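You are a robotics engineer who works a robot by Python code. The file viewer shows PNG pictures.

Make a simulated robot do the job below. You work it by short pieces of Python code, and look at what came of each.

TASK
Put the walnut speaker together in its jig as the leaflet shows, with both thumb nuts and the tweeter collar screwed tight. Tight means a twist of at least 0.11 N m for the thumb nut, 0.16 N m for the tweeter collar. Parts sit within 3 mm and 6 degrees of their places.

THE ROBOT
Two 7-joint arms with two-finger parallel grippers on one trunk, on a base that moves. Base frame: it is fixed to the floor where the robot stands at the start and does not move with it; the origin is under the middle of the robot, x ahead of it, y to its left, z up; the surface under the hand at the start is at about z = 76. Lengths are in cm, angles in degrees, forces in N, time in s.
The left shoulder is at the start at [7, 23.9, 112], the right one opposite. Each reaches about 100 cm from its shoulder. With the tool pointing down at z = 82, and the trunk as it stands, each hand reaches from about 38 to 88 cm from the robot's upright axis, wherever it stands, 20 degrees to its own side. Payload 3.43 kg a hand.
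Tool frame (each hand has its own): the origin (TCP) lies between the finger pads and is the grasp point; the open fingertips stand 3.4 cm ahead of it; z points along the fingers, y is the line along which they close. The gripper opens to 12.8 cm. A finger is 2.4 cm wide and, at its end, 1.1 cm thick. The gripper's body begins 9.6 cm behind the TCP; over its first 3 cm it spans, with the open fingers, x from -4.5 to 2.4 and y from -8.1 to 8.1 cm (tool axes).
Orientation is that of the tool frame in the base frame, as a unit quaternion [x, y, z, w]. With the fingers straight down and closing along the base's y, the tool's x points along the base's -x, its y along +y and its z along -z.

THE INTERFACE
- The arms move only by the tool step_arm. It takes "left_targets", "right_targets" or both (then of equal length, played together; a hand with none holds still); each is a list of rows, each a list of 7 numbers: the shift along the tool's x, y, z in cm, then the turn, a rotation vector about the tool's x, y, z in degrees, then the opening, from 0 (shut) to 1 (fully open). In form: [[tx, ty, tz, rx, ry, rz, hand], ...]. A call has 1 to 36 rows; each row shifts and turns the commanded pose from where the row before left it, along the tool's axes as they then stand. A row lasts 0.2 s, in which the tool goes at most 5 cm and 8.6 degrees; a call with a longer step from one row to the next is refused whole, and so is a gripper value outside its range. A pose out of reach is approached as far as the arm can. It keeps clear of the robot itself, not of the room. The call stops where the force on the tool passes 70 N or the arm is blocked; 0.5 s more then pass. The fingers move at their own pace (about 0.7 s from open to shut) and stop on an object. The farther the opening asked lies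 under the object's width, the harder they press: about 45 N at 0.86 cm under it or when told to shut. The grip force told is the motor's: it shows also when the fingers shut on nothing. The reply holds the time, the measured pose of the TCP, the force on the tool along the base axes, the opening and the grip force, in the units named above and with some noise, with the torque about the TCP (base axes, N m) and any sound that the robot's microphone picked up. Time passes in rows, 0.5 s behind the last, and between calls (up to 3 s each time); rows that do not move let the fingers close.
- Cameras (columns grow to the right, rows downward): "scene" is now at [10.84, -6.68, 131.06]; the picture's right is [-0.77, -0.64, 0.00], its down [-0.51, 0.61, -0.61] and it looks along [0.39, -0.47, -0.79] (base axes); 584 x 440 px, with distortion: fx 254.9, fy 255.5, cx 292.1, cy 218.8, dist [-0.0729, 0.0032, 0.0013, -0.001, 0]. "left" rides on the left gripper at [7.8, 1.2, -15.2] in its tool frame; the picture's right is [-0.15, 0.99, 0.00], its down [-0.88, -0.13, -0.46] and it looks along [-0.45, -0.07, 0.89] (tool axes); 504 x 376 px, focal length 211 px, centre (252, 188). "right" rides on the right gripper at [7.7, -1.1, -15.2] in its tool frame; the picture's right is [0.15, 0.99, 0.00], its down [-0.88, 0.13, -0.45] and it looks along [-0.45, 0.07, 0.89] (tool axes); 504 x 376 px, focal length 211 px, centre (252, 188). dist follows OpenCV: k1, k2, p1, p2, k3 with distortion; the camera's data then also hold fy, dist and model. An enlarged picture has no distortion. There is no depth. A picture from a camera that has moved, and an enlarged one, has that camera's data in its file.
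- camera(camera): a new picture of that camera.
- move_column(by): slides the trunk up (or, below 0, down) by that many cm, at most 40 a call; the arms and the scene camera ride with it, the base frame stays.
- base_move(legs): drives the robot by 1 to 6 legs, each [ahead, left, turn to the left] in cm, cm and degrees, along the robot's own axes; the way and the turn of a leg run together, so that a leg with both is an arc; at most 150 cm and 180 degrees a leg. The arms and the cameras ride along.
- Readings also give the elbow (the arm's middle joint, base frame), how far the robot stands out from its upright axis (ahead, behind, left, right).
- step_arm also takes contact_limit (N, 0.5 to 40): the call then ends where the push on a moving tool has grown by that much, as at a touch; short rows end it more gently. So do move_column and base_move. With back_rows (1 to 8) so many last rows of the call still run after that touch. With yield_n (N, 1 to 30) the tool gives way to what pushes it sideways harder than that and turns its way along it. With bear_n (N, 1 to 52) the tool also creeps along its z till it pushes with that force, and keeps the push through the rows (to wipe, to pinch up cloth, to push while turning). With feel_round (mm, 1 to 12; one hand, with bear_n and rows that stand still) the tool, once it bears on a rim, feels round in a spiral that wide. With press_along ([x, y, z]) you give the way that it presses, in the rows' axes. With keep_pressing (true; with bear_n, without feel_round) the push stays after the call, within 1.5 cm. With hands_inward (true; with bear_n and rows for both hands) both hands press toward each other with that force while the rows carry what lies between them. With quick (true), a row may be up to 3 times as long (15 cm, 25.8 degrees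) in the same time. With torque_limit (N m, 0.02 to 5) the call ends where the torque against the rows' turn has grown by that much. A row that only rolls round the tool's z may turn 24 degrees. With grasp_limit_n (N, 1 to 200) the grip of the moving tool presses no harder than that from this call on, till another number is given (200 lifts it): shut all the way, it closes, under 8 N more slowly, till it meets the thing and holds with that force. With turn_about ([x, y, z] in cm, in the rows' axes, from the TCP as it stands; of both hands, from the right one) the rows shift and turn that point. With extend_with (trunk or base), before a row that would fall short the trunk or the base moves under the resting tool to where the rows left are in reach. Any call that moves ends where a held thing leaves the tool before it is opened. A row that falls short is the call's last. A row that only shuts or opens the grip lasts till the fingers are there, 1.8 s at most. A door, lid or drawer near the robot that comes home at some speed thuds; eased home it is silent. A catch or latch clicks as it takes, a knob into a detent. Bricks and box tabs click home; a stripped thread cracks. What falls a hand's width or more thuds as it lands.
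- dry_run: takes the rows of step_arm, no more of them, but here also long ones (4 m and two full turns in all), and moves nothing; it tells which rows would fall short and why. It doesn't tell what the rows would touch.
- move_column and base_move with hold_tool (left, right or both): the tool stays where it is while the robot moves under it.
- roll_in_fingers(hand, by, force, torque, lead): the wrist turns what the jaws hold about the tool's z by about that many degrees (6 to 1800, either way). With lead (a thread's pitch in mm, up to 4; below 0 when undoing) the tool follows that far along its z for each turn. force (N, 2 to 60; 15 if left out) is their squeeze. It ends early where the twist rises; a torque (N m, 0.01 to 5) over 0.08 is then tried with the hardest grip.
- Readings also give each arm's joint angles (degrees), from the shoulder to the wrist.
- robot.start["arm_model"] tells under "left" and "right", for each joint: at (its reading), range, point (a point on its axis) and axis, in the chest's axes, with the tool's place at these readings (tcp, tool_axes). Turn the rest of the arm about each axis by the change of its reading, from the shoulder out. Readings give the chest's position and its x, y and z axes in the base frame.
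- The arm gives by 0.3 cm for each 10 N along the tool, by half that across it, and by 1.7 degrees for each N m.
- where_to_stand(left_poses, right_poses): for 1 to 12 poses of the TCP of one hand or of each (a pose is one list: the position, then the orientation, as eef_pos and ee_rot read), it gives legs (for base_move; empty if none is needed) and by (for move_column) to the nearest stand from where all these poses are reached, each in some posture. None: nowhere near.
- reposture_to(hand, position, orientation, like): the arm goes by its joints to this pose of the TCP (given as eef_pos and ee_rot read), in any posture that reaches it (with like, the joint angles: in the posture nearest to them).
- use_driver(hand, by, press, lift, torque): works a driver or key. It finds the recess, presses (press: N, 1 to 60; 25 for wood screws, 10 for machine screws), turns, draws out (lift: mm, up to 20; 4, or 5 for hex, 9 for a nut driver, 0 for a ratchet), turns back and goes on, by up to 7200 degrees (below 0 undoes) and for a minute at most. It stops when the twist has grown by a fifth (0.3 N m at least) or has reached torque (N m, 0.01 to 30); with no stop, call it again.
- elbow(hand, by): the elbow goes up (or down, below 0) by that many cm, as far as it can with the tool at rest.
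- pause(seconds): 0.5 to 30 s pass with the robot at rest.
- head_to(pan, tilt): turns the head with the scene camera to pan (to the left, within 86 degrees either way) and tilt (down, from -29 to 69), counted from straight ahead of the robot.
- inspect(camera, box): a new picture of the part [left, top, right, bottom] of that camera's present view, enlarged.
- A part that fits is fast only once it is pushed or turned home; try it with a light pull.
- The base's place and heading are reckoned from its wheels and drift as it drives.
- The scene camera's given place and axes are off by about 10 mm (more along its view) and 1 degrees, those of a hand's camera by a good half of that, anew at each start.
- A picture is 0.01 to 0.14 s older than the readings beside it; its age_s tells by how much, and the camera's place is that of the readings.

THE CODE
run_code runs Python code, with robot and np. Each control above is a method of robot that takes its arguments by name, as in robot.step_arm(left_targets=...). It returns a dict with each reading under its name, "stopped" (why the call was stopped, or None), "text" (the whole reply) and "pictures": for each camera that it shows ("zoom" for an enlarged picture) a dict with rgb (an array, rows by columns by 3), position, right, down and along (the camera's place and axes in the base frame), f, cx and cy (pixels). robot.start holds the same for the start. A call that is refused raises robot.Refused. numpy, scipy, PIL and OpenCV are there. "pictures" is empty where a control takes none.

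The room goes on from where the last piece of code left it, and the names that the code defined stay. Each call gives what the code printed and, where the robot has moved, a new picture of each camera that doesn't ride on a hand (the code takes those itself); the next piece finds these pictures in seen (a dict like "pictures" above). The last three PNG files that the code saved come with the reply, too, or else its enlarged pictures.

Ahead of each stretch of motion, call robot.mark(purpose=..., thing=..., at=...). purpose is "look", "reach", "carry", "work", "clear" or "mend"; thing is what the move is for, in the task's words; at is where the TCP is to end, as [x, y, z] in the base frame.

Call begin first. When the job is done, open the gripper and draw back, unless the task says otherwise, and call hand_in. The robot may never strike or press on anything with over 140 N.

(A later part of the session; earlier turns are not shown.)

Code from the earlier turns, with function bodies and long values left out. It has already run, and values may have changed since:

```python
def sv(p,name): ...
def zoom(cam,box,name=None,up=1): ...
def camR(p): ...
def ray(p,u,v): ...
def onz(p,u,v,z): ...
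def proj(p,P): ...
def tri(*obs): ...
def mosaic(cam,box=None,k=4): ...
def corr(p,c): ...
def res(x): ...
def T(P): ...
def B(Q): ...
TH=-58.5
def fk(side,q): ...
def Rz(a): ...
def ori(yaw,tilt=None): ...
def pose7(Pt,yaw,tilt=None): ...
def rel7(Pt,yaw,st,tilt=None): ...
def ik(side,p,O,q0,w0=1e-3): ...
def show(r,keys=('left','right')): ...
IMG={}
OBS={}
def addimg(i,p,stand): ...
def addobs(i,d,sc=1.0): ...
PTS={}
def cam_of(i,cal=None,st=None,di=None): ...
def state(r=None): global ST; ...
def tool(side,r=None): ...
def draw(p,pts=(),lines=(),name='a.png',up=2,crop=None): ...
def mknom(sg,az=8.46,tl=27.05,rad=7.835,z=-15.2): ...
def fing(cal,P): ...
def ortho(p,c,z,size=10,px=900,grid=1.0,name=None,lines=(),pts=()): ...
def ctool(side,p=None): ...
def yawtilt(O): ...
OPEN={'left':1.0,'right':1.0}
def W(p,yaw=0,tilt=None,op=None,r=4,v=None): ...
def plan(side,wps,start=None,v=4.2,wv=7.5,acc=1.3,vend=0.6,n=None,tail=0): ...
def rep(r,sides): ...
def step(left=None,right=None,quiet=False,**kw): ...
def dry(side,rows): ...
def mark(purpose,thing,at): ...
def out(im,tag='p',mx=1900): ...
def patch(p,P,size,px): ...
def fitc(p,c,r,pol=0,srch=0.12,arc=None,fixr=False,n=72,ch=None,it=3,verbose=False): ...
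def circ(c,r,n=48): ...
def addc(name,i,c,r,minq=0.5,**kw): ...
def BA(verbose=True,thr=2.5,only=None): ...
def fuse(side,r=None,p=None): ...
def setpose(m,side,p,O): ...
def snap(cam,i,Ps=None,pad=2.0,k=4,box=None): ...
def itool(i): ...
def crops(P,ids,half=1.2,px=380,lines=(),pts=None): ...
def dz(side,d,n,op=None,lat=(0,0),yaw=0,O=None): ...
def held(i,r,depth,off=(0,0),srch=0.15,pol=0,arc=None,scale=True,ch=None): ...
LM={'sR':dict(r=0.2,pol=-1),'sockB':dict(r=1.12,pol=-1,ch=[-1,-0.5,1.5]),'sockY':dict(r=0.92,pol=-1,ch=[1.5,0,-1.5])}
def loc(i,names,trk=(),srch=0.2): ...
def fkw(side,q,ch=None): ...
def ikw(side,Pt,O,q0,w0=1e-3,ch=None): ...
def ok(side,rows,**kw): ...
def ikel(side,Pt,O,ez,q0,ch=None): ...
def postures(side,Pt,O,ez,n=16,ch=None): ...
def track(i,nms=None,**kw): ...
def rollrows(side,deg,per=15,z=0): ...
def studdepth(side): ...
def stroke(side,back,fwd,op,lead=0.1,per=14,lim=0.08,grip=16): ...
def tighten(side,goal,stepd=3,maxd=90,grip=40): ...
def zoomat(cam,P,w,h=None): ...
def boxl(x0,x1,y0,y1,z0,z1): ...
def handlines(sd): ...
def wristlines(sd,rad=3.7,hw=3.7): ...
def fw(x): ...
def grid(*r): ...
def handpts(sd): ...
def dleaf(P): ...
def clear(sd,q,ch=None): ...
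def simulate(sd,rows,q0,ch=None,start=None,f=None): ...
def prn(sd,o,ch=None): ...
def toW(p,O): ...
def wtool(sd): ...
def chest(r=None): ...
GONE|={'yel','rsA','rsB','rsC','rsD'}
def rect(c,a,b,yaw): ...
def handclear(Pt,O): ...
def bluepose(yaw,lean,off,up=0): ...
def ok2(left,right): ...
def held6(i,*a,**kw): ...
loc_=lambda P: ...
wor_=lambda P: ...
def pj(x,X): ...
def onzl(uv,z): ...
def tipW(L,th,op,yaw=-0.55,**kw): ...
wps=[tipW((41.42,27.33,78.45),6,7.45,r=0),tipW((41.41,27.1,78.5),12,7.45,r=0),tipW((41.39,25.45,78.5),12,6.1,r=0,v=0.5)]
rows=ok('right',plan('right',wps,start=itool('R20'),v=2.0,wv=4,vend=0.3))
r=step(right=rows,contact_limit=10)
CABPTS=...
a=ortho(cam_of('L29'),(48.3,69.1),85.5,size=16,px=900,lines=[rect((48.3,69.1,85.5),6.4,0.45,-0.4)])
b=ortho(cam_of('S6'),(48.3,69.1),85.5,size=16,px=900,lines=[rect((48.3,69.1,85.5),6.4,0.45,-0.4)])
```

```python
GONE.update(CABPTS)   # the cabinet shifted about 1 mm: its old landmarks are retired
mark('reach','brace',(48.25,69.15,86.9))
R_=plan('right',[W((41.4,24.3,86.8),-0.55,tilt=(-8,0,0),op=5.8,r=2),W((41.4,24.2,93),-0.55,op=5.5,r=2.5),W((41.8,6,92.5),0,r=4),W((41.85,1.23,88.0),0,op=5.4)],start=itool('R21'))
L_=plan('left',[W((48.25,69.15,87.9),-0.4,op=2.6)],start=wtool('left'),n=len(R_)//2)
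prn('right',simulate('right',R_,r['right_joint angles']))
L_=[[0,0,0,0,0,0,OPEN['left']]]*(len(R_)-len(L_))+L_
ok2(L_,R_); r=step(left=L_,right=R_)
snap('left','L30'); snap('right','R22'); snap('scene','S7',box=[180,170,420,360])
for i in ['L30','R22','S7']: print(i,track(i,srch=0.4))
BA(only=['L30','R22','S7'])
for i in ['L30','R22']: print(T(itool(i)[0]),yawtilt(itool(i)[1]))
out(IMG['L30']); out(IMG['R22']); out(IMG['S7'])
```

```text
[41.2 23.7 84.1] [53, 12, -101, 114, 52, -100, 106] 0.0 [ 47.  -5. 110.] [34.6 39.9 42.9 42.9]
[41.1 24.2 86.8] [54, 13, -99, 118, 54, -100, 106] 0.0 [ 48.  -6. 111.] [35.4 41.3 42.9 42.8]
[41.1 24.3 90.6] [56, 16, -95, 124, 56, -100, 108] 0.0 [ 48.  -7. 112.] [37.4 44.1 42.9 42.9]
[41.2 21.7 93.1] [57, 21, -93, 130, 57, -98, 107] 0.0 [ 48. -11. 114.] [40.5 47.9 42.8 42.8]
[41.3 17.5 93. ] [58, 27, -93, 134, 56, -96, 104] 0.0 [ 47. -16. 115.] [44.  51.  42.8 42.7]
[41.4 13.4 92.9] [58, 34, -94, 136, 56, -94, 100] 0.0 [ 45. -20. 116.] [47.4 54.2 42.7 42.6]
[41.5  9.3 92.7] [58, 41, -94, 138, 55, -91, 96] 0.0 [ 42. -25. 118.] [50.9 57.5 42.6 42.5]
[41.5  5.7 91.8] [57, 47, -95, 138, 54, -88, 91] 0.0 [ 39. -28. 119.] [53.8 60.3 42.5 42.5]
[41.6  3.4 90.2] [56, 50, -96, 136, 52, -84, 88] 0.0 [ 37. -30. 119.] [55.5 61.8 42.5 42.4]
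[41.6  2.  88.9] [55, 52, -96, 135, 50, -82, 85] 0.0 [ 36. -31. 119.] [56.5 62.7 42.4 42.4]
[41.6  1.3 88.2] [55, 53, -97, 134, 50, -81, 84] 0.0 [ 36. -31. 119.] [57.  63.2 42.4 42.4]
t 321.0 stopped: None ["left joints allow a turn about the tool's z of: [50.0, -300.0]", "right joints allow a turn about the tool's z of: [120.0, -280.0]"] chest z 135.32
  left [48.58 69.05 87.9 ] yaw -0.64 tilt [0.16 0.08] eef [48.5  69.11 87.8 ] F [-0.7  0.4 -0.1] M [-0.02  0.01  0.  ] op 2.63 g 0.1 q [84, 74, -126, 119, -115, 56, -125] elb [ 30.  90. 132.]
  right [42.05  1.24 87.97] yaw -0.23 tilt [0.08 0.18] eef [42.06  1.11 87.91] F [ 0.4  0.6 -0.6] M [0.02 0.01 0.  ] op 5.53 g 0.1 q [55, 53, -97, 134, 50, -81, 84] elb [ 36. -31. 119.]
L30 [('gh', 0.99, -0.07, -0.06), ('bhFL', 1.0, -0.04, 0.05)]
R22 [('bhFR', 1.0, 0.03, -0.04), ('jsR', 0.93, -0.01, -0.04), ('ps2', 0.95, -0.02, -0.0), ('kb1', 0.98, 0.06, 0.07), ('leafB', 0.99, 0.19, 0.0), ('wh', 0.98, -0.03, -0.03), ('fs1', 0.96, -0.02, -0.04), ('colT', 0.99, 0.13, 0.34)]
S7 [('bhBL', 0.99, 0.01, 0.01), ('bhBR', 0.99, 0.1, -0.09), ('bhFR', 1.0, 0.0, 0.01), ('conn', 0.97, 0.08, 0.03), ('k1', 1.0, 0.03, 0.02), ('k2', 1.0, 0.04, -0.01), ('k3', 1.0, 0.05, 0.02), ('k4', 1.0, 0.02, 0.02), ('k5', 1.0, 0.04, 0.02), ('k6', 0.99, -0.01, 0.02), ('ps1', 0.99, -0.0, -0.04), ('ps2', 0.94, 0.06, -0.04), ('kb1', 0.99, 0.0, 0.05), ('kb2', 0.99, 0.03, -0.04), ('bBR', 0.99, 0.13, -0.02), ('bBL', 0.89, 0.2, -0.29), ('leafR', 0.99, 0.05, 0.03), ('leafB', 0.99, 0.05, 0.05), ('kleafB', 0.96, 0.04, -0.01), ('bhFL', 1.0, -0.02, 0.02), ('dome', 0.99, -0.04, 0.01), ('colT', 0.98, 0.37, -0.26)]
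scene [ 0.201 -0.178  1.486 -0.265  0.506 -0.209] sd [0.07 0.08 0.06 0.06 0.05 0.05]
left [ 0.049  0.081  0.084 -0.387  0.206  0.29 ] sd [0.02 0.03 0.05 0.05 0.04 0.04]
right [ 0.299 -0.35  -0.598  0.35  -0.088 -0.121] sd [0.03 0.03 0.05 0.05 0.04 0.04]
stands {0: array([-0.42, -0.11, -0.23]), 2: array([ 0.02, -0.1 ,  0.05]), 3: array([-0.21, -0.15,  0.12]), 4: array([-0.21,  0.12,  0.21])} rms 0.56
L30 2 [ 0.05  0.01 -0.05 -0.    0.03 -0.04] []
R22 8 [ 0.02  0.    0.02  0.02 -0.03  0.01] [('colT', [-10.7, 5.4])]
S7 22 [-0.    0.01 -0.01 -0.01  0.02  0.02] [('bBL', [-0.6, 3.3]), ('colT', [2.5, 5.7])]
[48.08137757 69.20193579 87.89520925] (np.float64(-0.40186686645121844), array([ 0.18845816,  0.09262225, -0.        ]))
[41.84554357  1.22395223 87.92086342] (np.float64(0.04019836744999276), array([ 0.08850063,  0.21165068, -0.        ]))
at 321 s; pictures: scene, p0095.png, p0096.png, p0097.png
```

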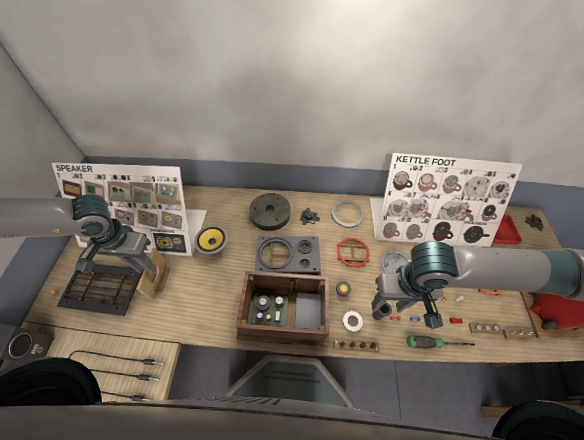

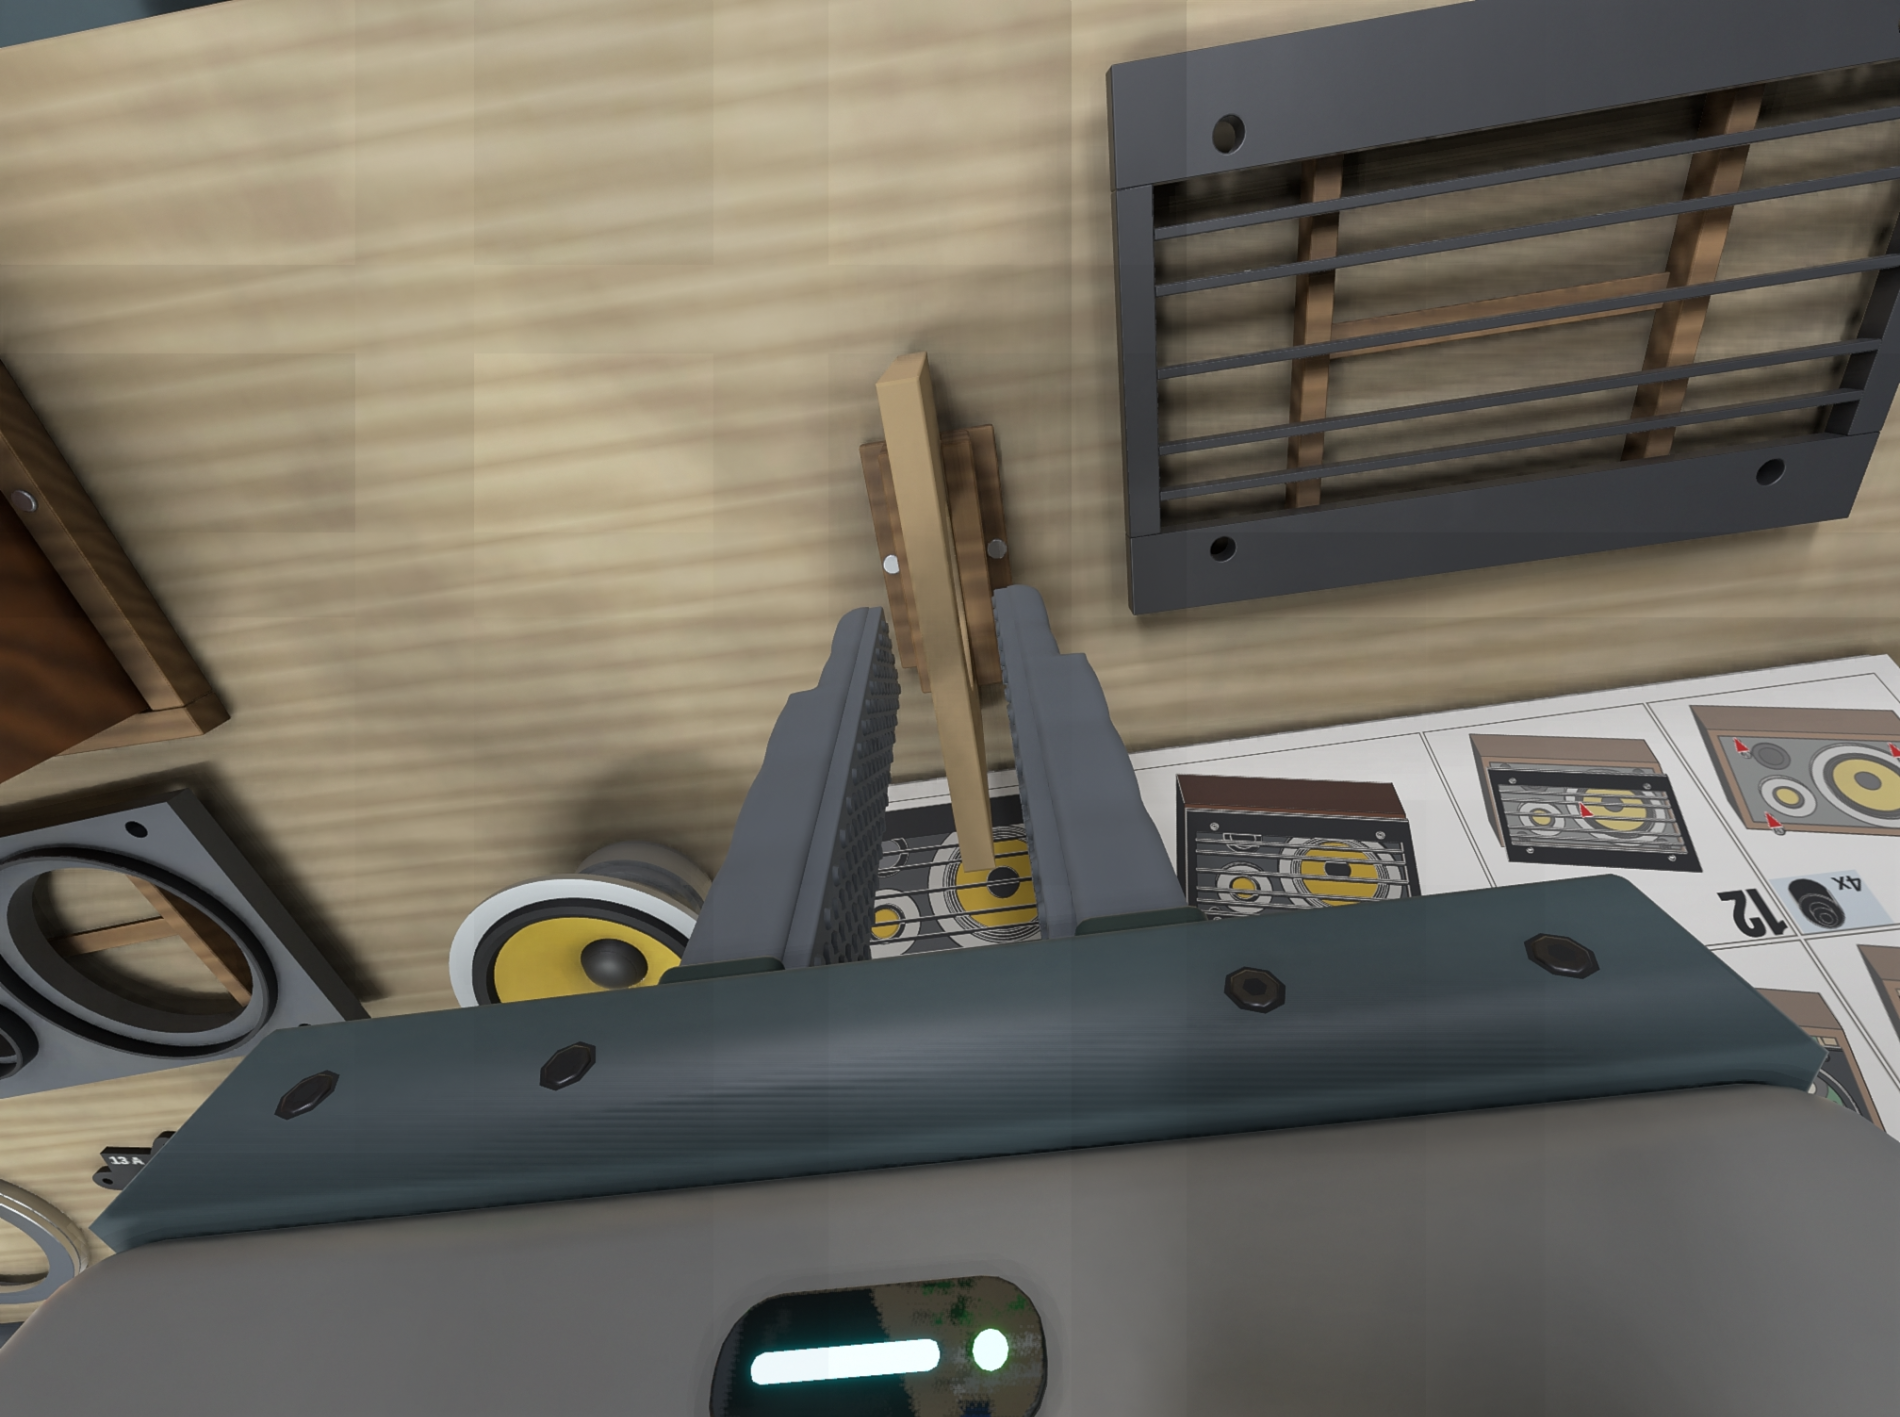

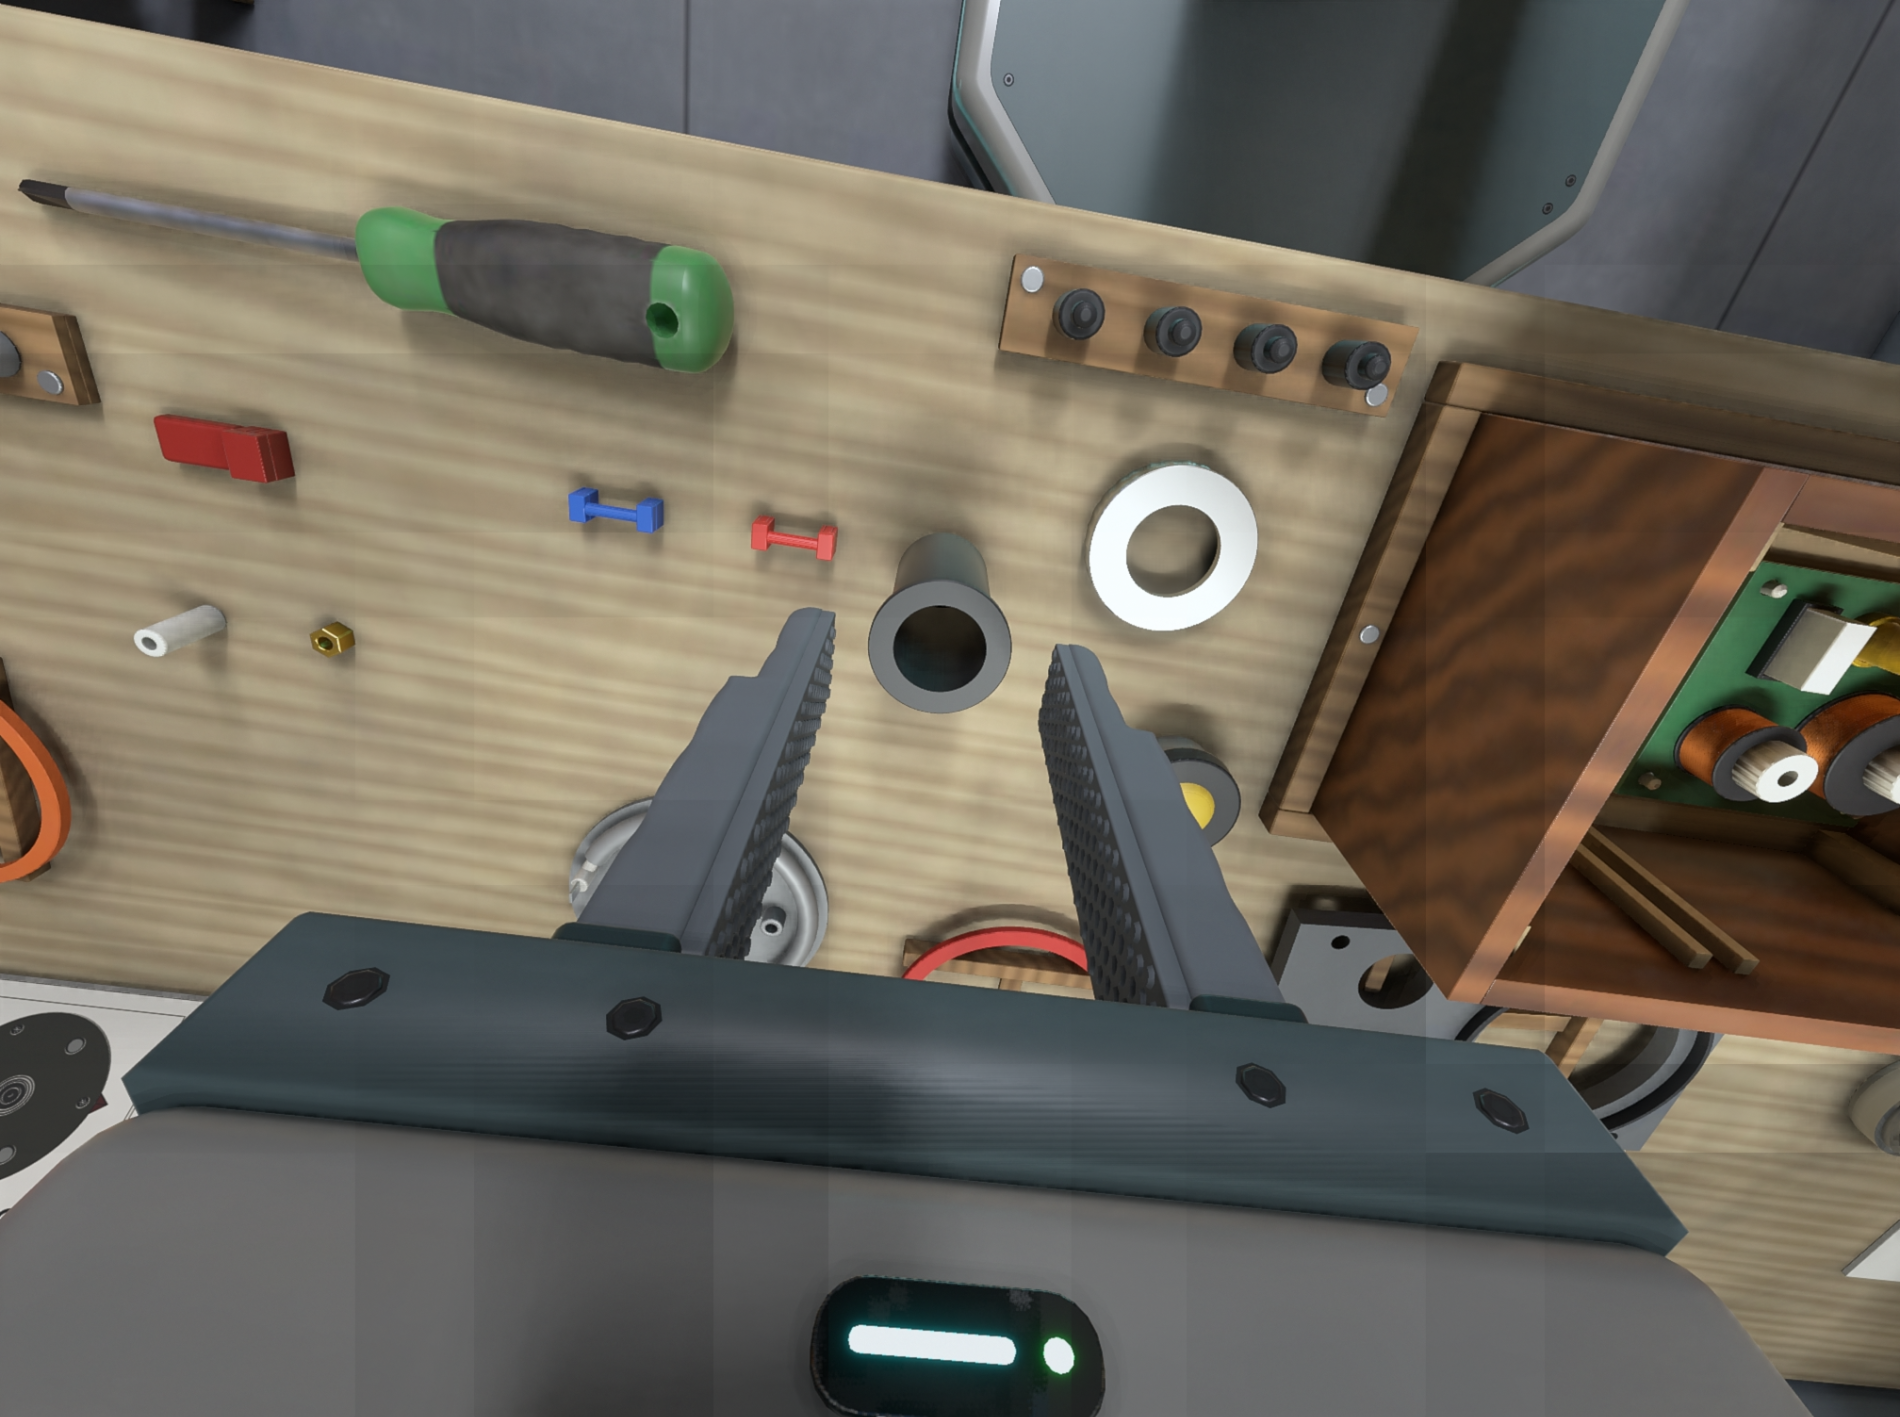

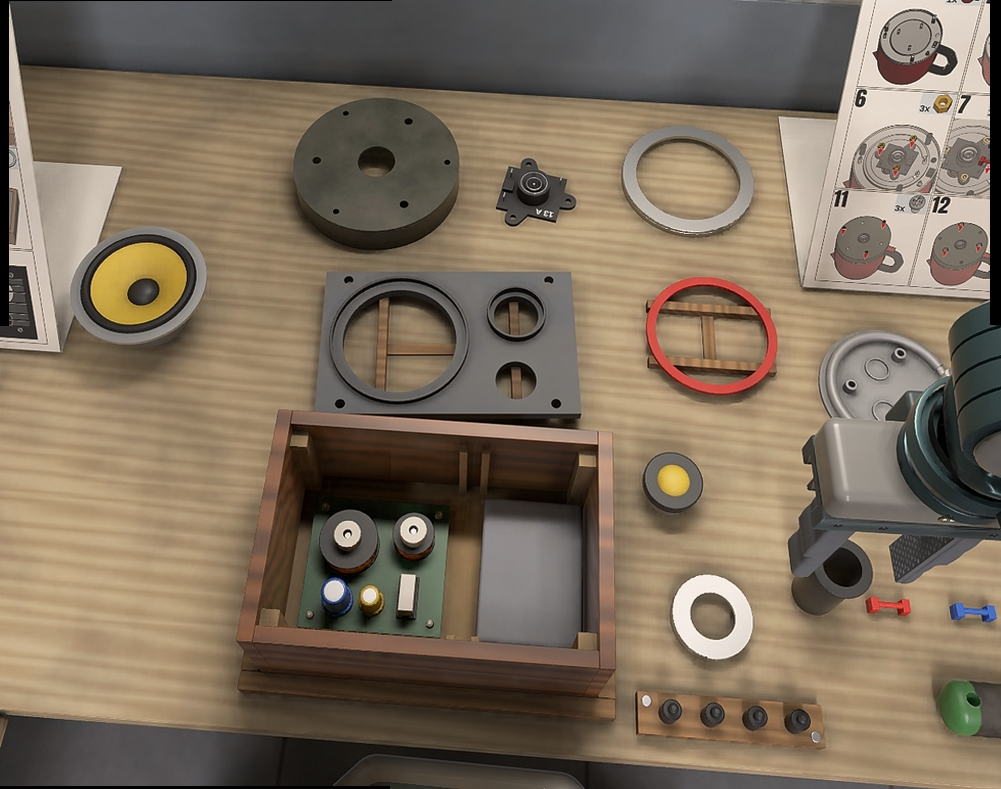

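```python
for n,i in [('bBL','S7'),('colT','S7'),('colT','R22'),('leafB','R22')]: OBS[n].pop(i,None)
GONE.update(['colT','bBL','brT','brT2','brU','brU2','leafB'])
addc('bs','L30',T(PTS['bs']),0.38,srch=0.2); addc('bs','L29',T(PTS['bs']),0.38,srch=0.2)
BA(verbose=False); p,O=itool('L30'); print(T(p),yawtilt(O))
out(ortho(cam_of('L30'),(48.3,69.1),85.5,size=15,px=1200,lines=[rect((48.25,69.15,85.5),6.4,0.45,-0.4)],pts=[T(p)]))
```

```text
bs L30 [48.226 67.39  76.557] 0.311 0.74
bs L29 [48.225 67.393 76.557] 0.313 0.96
[48.09809077 69.19727136 87.91128073] (np.float64(-0.41468550816417626), array([ 0.2050793 ,  0.08711746, -0.        ]))
at 321 s; pictures: p0098.png
```

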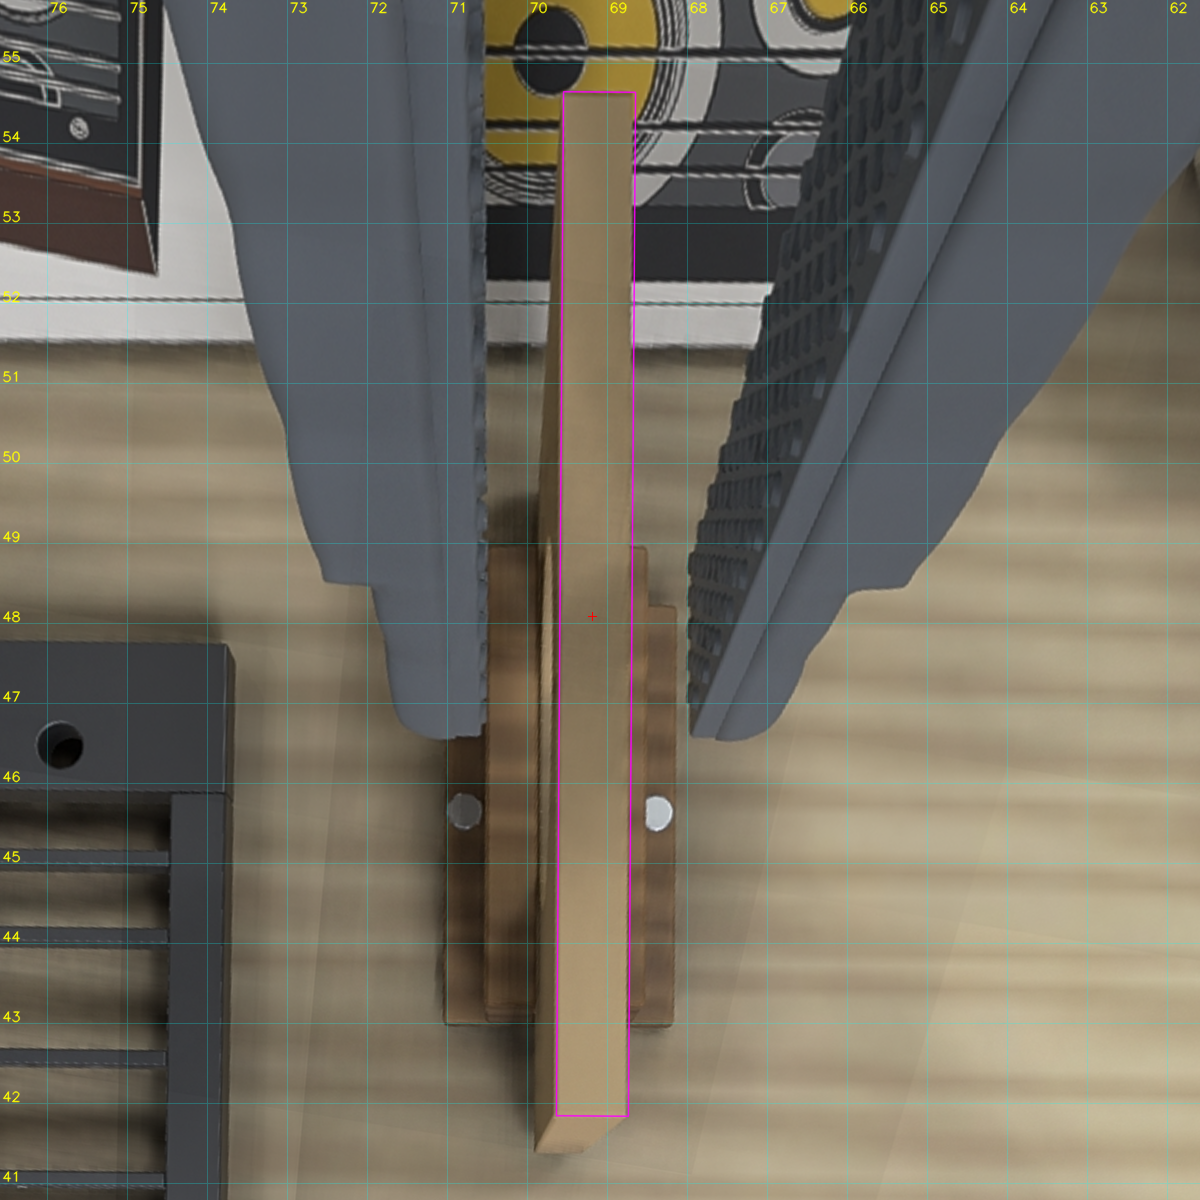

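```python
r=step(left=dz('left',1.0,2,lat=(0.13,-0.03))+[[0]*7],grasp_limit_n=35)
assert 0.6<r['left_opening']<1.1
snap('left','L31'); print(track('L31',['gh','bhFL'])); addc('bs','L31',T(PTS['bs']),0.312,srch=0.15); BA(verbose=False)
p,O=itool('L31'); print(T(p),yawtilt(O))
out(ortho(cam_of('L31'),(48.3,69.1),85.5,size=15,px=1200,lines=[rect((48.23,69.16,85.5),6.39,0.45,-0.4)],pts=[T(p)]))
for n in ['railBL','railBR','railFL','railFR','ciFL','ciFR','ciBL','ciBR','nutL','nutR','yelT','bluT']: 
    OBS['_x']=dict(OBS[n]); PTS['_x']=PTS[n]; print(n,track('S7',['_x'])); del OBS['_x'],PTS['_x']
```

```text
t 322.7 stopped: None ["left joints allow a turn about the tool's z of: [50.0, -300.0]"] chest z 135.02
  left [48.8  69.1  86.95] yaw -0.61 tilt [0.08 0.23] eef [49.01 69.11 86.97] F [ 1.3 -0.1  0.3] M [-0.01 -0.    0.03] op 0.79 g 33.2 q [82, 73, -124, 118, -115, 55, -126] elb [ 31.  89. 131.]
[('gh', 0.99, -0.0, -0.07), ('bhFL', 1.0, -0.06, -0.16)]
bs L31 [48.31  67.343 76.549] 0.313 0.71
[48.4109998  69.19188481 86.93561273] (np.float64(-0.40570283956295256), array([ 0.13261559,  0.29399987, -0.        ]))
railBL []
railBR []
railFL []
railFR []
ciFL [('_x', 0.98, -0.18, 0.1)]
ciFR [('_x', 0.98, -0.1, -0.01)]
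ciBL [('_x', 1.0, -0.1, 0.08)]
ciBR [('_x', 1.0, -0.06, -0.07)]
nutL [('_x', 0.99, -0.09, 0.06)]
nutR [('_x', 0.99, -0.08, 0.05)]
yelT [('_x', 0.99, -0.09, 0.05)]
bluT [('_x', 0.98, -0.11, 0.05)]
at 323 s; pictures: scene, p0099.png
```

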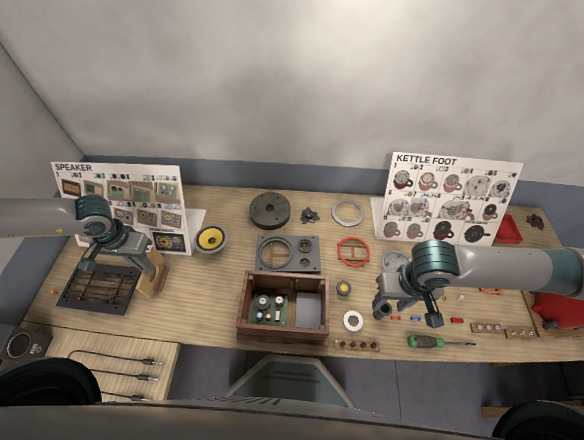

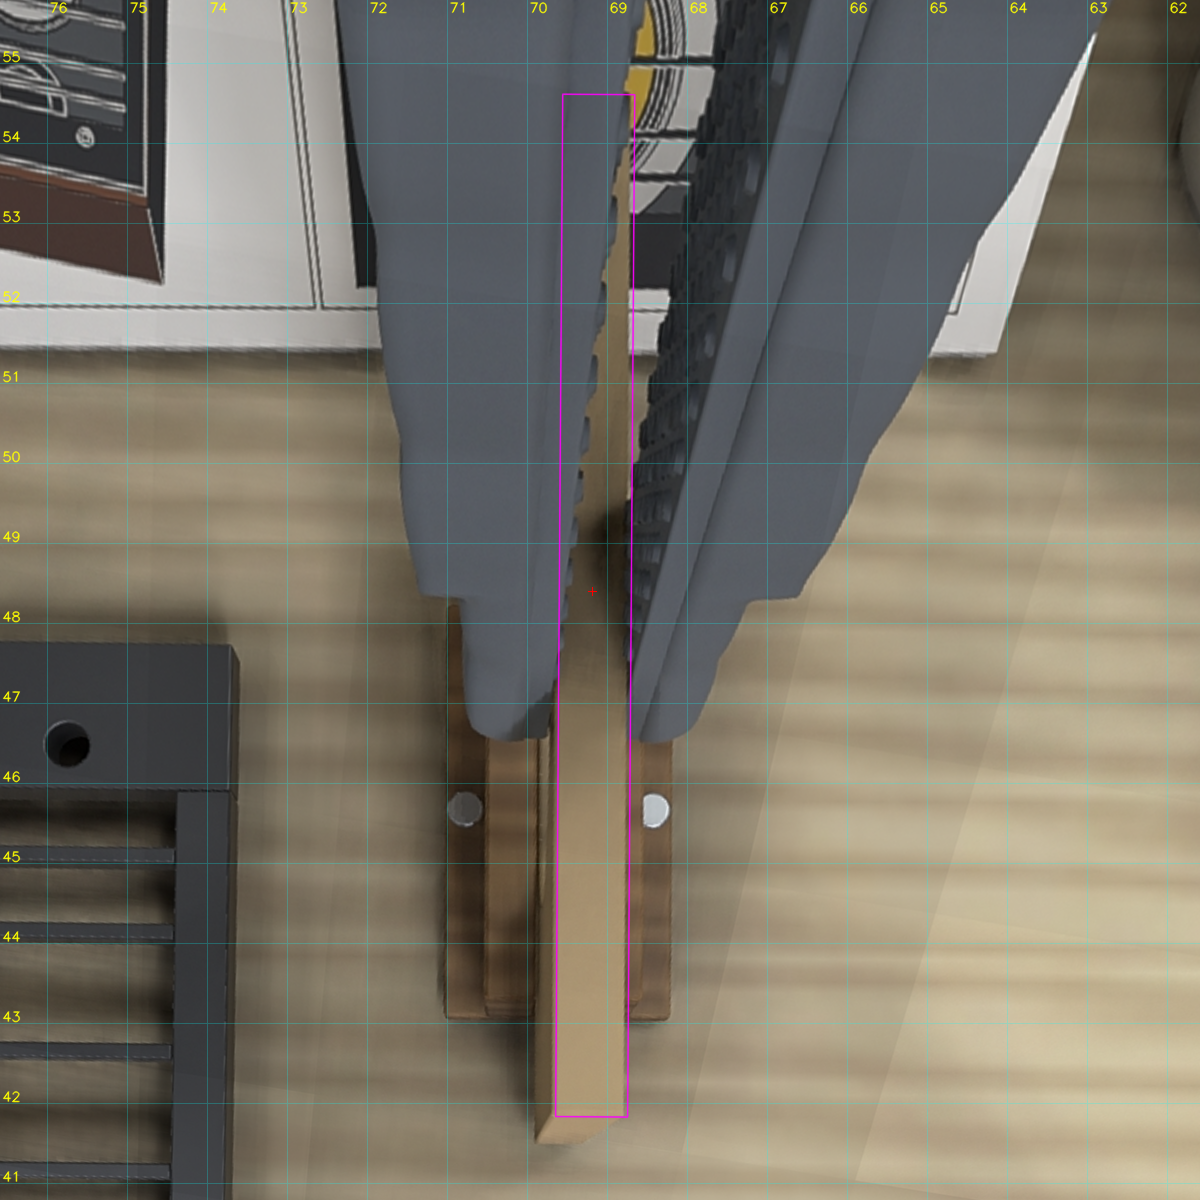

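```python
for n in ['nutL','nutR','yelT','bluT']:
    LM[n+'2']=LM[n]; P0=T(PTS[n])+[-0.1,-0.06,0]; PTS[n+'2']=B(P0); d=dict(LM[n]); rr=d.pop('r')
    for i in ['R20','R21','R22','S7']:
        if (n,i) in [('nutR','R20'),('nutR','R21'),('nutL','R22'),('yelT','R22'),('bluT','R22')]: continue
        addc(n+'2',i,P0,rr,srch=0.12,minq=0.7,**d)
BA(verbose=False)
for n in ['nutL','nutR','yelT','bluT']: print(n,(T(PTS[n+'2'])-T(PTS[n])).round(2))
mark('carry','brace',(41.5,26.2,87.3))
rows=ok('left',plan('left',[W((48.35,69.18,92.5),-0.4,r=2.5,v=2.5),W((46,58,99.5),-0.3,r=6),W((42,34,99.5),-0.2,r=5),W((41.5,26.2,97.9),-0.15,tilt=(0.1,0.25,0))],start=itool('L31')))
prn('left',simulate('left',rows,r['left_joint angles'])[::2])
```

```text
nutL2 R20 [42.628 34.832 80.621] 0.308 1.0
nutL2 R21 [42.613 34.822 80.621] 0.31 1.0
nutL2 S7 [42.63  34.814 80.621] 0.317 0.78
nutR2 R22 [43.232 30.273 80.614] 0.308 1.0
nutR2 S7 [43.181 30.215 80.614] 0.321 0.79
yelT2 R20 [38.715 32.863 80.044] 0.498 1.0
yelT2 R21 [38.706 32.852 80.044] 0.499 1.0
yelT2 S7 [38.721 32.854 80.044] 0.487 0.78
bluT2 R20 [38.735 35.266 80.63 ] 0.691 0.92
bluT2 R21 [38.723 35.252 80.63 ] 0.687 1.0
bluT2 S7 [38.743 35.255 80.63 ] 0.682 0.93
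nutL [-0.09 -0.03  0.  ]
nutR [-0.06 -0.05  0.04]
yelT [-0.09 -0.06  0.01]
bluT [-0.1  -0.06  0.01]
[48.2 69.3 88.5] [84, 74, -124, 119, -114, 57, -126] 0.0 [ 30.  90. 132.] [11.  21.8 35.8 35.7]
[47.9 68.3 93.1] [88, 77, -122, 124, -111, 63, -126] 0.0 [ 28.  90. 133.] [13.5 24.3 36.1 36.1]
[46.6 62.3 97.1] [91, 73, -120, 134, -111, 69, -115] 0.0 [ 31.  89. 134.] [16.6 27.6 37.4 37.4]
[45.2 54.9 99.6] [91, 63, -117, 141, -111, 73, -99] 0.0 [ 37.  86. 134.] [19.3 30.7 38.8 38.8]
[43.9 47.  99.8] [88, 49, -114, 144, -112, 76, -82] 0.0 [ 46.  80. 132.] [22.8 31.9 40.2 40.1]
[42.6 39.1 99.8] [85, 35, -111, 143, -112, 79, -68] 0.0 [ 52.  71. 131.] [28.2 28.6 41.5 41.5]
[41.6 31.7 99.3] [83, 22, -108, 138, -110, 82, -60] 0.0 [ 55.  62. 129.] [33.8 26.3 42.4 42.4]
[41.3 27.3 98.4] [81, 15, -107, 134, -110, 82, -58] 0.0 [ 56.  57. 128.] [37.2 26.2 42.7 42.6]
at 323 s; pictures: scene
```

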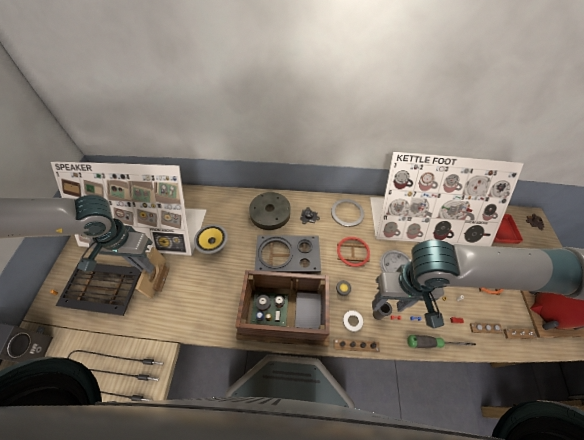

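```python
r=step(left=rows)
snap('left','L32'); snap('scene','S8',box=[200,230,380,365])
for i in ['L32','S8']: print(track(i,srch=0.4))
p=loc('L32',['nutL2','nutR2','yelT2','bluT2']); out(IMG['L32']); out(IMG['S8'])
```

```text
t 327.1 stopped: None ["left joints allow a turn about the tool's z of: [140.0, -240.0]"] chest z 135.69
  left [41.8  26.06 97.69] yaw -0.14 tilt [ 0.16 -0.19] eef [41.82 26.12 97.68] F [ 0.5 -0.1 -0.9] M [-0.02 -0.02 -0.04] op 0.79 g 33.6 q [80, 14, -107, 133, -112, 83, -57] elb [ 57.  56. 127.]
[('bhBL', 0.99, -0.08, -0.06), ('kb1', 0.98, -0.08, -0.1), ('kb2', 0.98, -0.04, -0.12), ('bs', 0.96, -0.14, -0.12), ('leafR', 0.9, -0.26, -0.08), ('dome', 0.98, -0.09, -0.04), ('nutL2', 0.93, -0.08, -0.11), ('nutR2', 0.97, -0.07, -0.06), ('yelT2', 0.97, -0.04, -0.12), ('bluT2', 0.97, -0.05, -0.12)]
[('ps1', 0.99, 0.01, -0.04), ('kleafB', 0.97, 0.07, -0.0), ('dome', 0.99, -0.0, 0.01), ('nutL2', 0.99, 0.02, -0.0), ('yelT2', 0.99, 0.03, 0.0), ('bluT2', 0.99, 0.04, 0.0)]
nutL2 L32 [42.681 34.716 80.625] 0.307 0.86
nutR2 L32 [43.235 30.122 80.658] 0.31 0.9
yelT2 L32 [38.786 32.754 80.05 ] 0.5 1.0
bluT2 L32 [38.8   35.141 80.637] 0.687 1.0
L32 tool [41.459 26.201 97.728] 0.05 [ 0.17 -0.15  0.  ] DIM [ 0.05 -0.02 -0.06  0.01  0.06  0.02]
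at 327 s; pictures: scene, p0100.png, p0101.png
```

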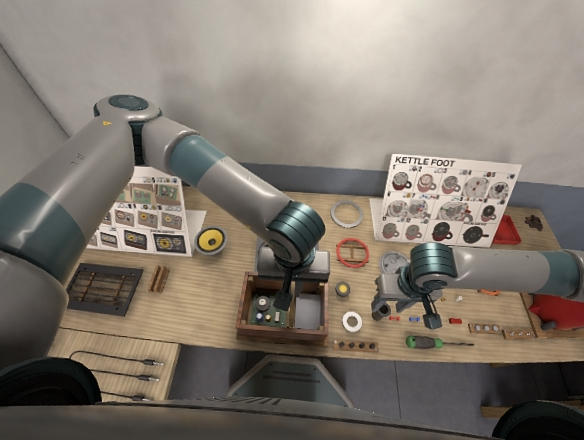

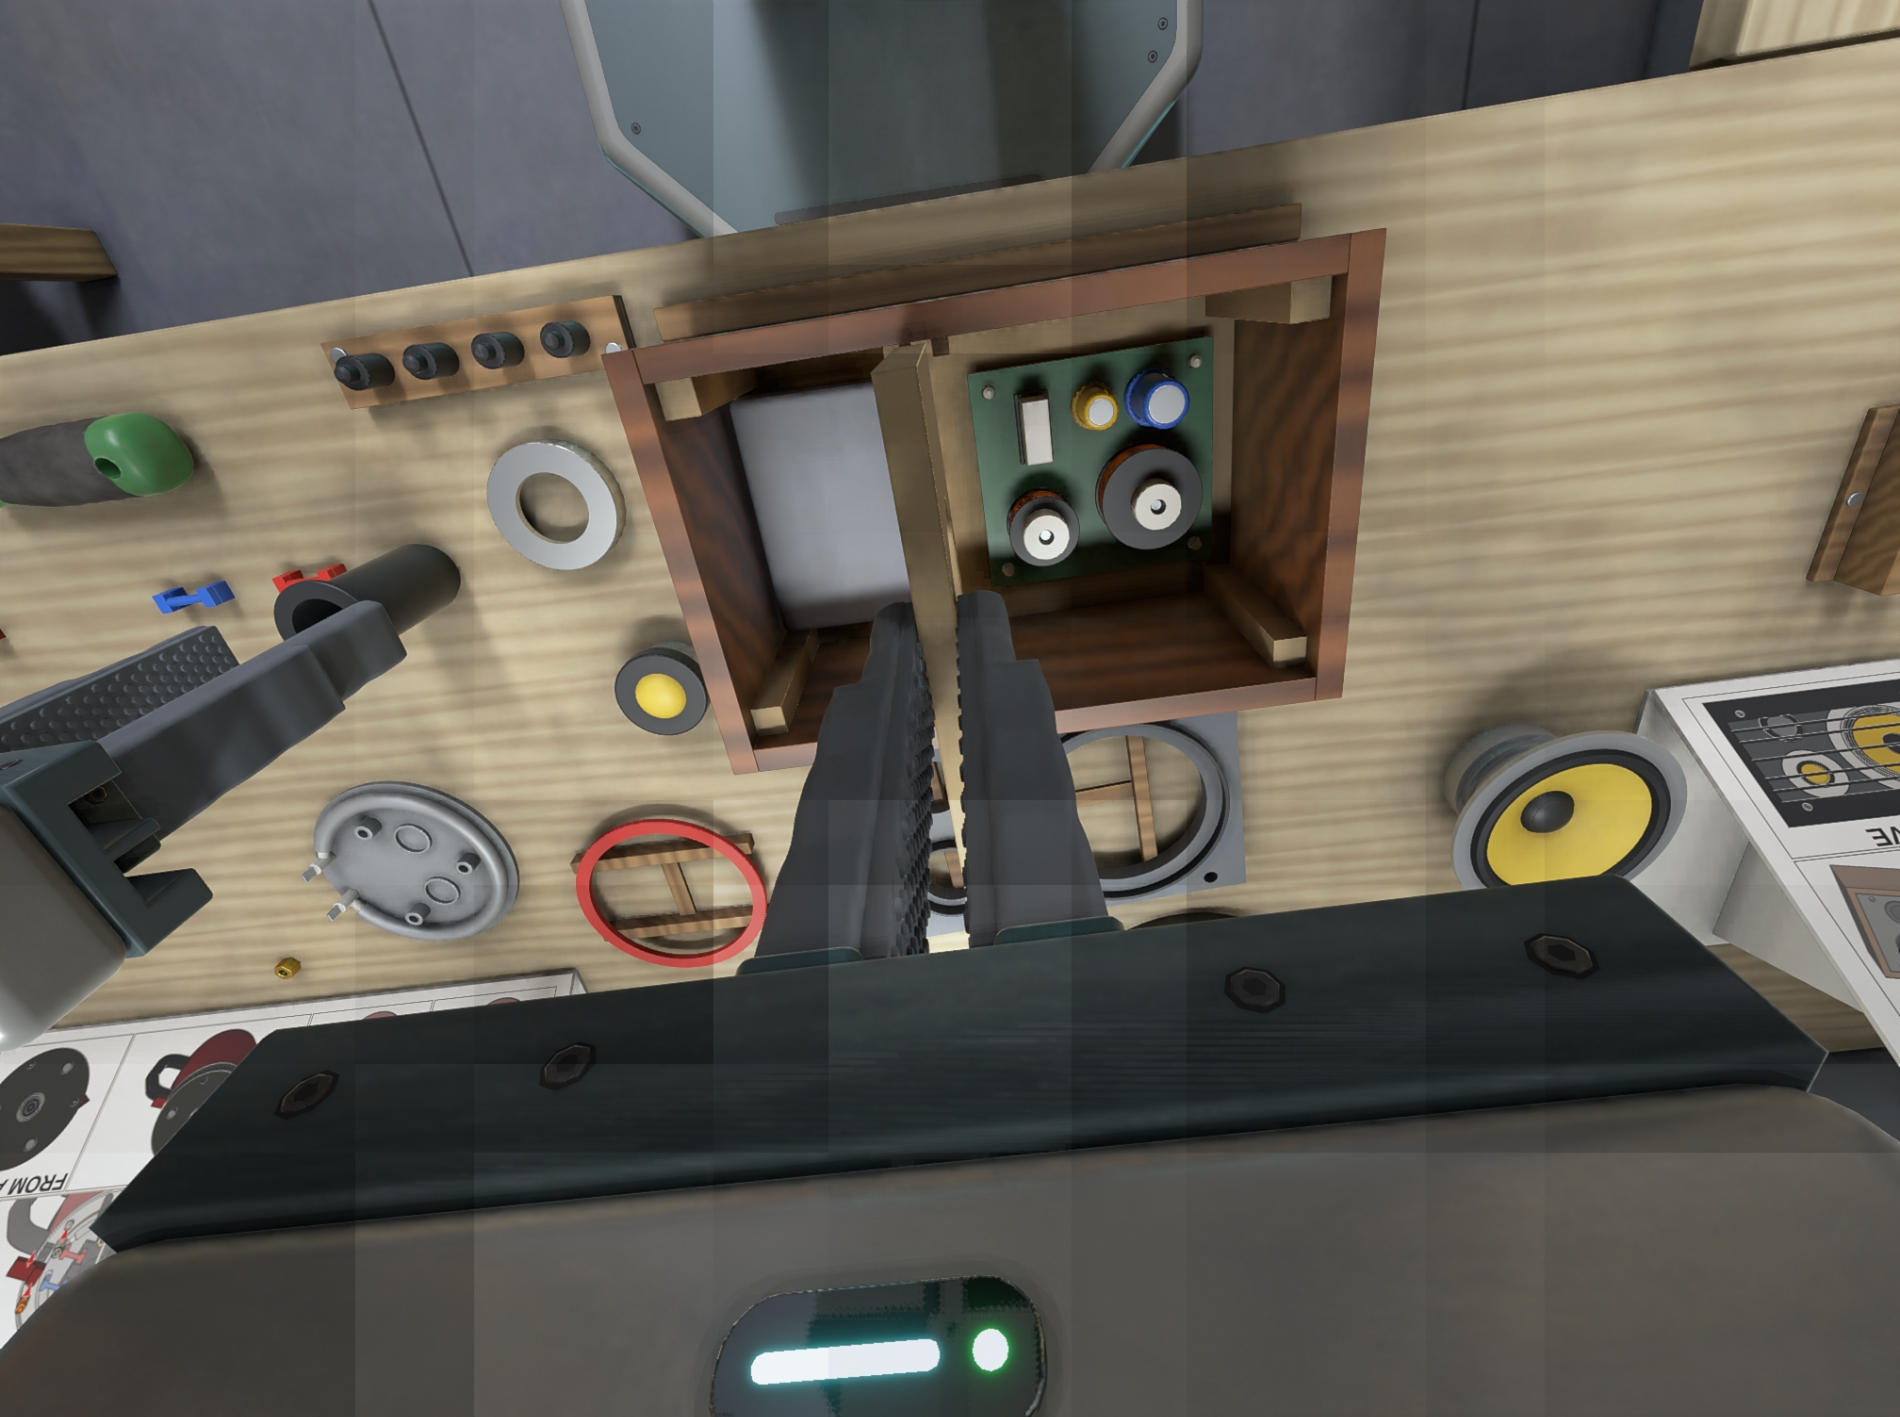

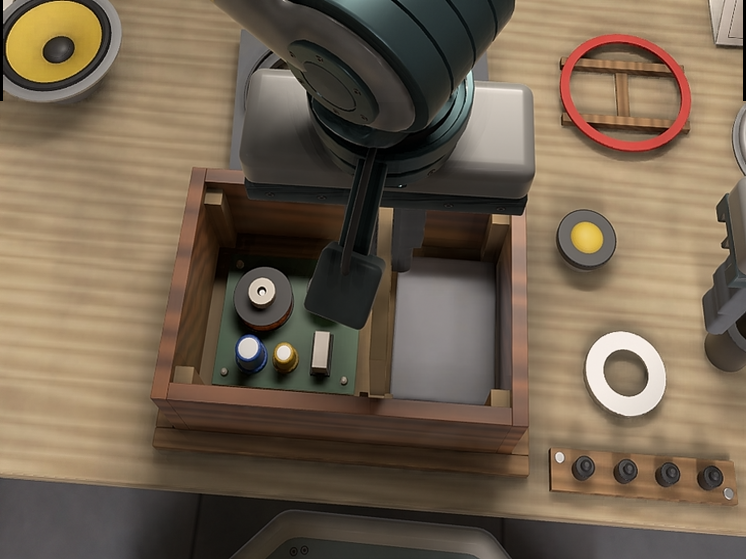

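```python
OBS['leafR'].pop('L32',None); BA(verbose=False)
c=cam_of('L32'); p,O=itool('L32'); p31,O31=itool('L31')
# brace corners in the tool frame (from the grasp picture)
BRc=np.array([O31.T@(B(Rz(-0.4)@np.array([a,b,0])+[48.30,69.20,z])-p31) for z in (85.5,76.5) for a in (-6.39,6.39) for b in (-0.45,0.45)])
BW=T(BRc@O.T+p); print(BW.round(2))
CC=np.array([41.38,28.43,0]); CY=-0.2
inner=rect(CC+[0,0,86.87],6.5,10.5,CY)
out(ortho(c,(41.4,28.4),86.87,size=24,px=1800,lines=[inner],grid=1))
rl=[np.array([wor_((sg*a,b,85.2)) for a,b in [(6.5,b0-.25),(6.0,b0-.25),(6.0,b0+.25),(6.5,b0+.25)]]) for sg in(-1,1) for b0 in(-1.46,-3.02)]
out(crops(np.array([35.2,26.3,86.3]),['L32'],half=2.2,px=1100,lines=[BW[[0,1,5,4,0]],inner]+rl,pts=[]))
```

```text
[[34.97 25.75 96.24]
 [34.97 26.65 96.24]
 [47.75 25.77 96.33]
 [47.75 26.67 96.33]
 [35.04 25.76 87.24]
 [35.04 26.66 87.24]
 [47.82 25.77 87.33]
 [47.82 26.67 87.33]]
at 327 s; pictures: p0102.png, p0103.png
```

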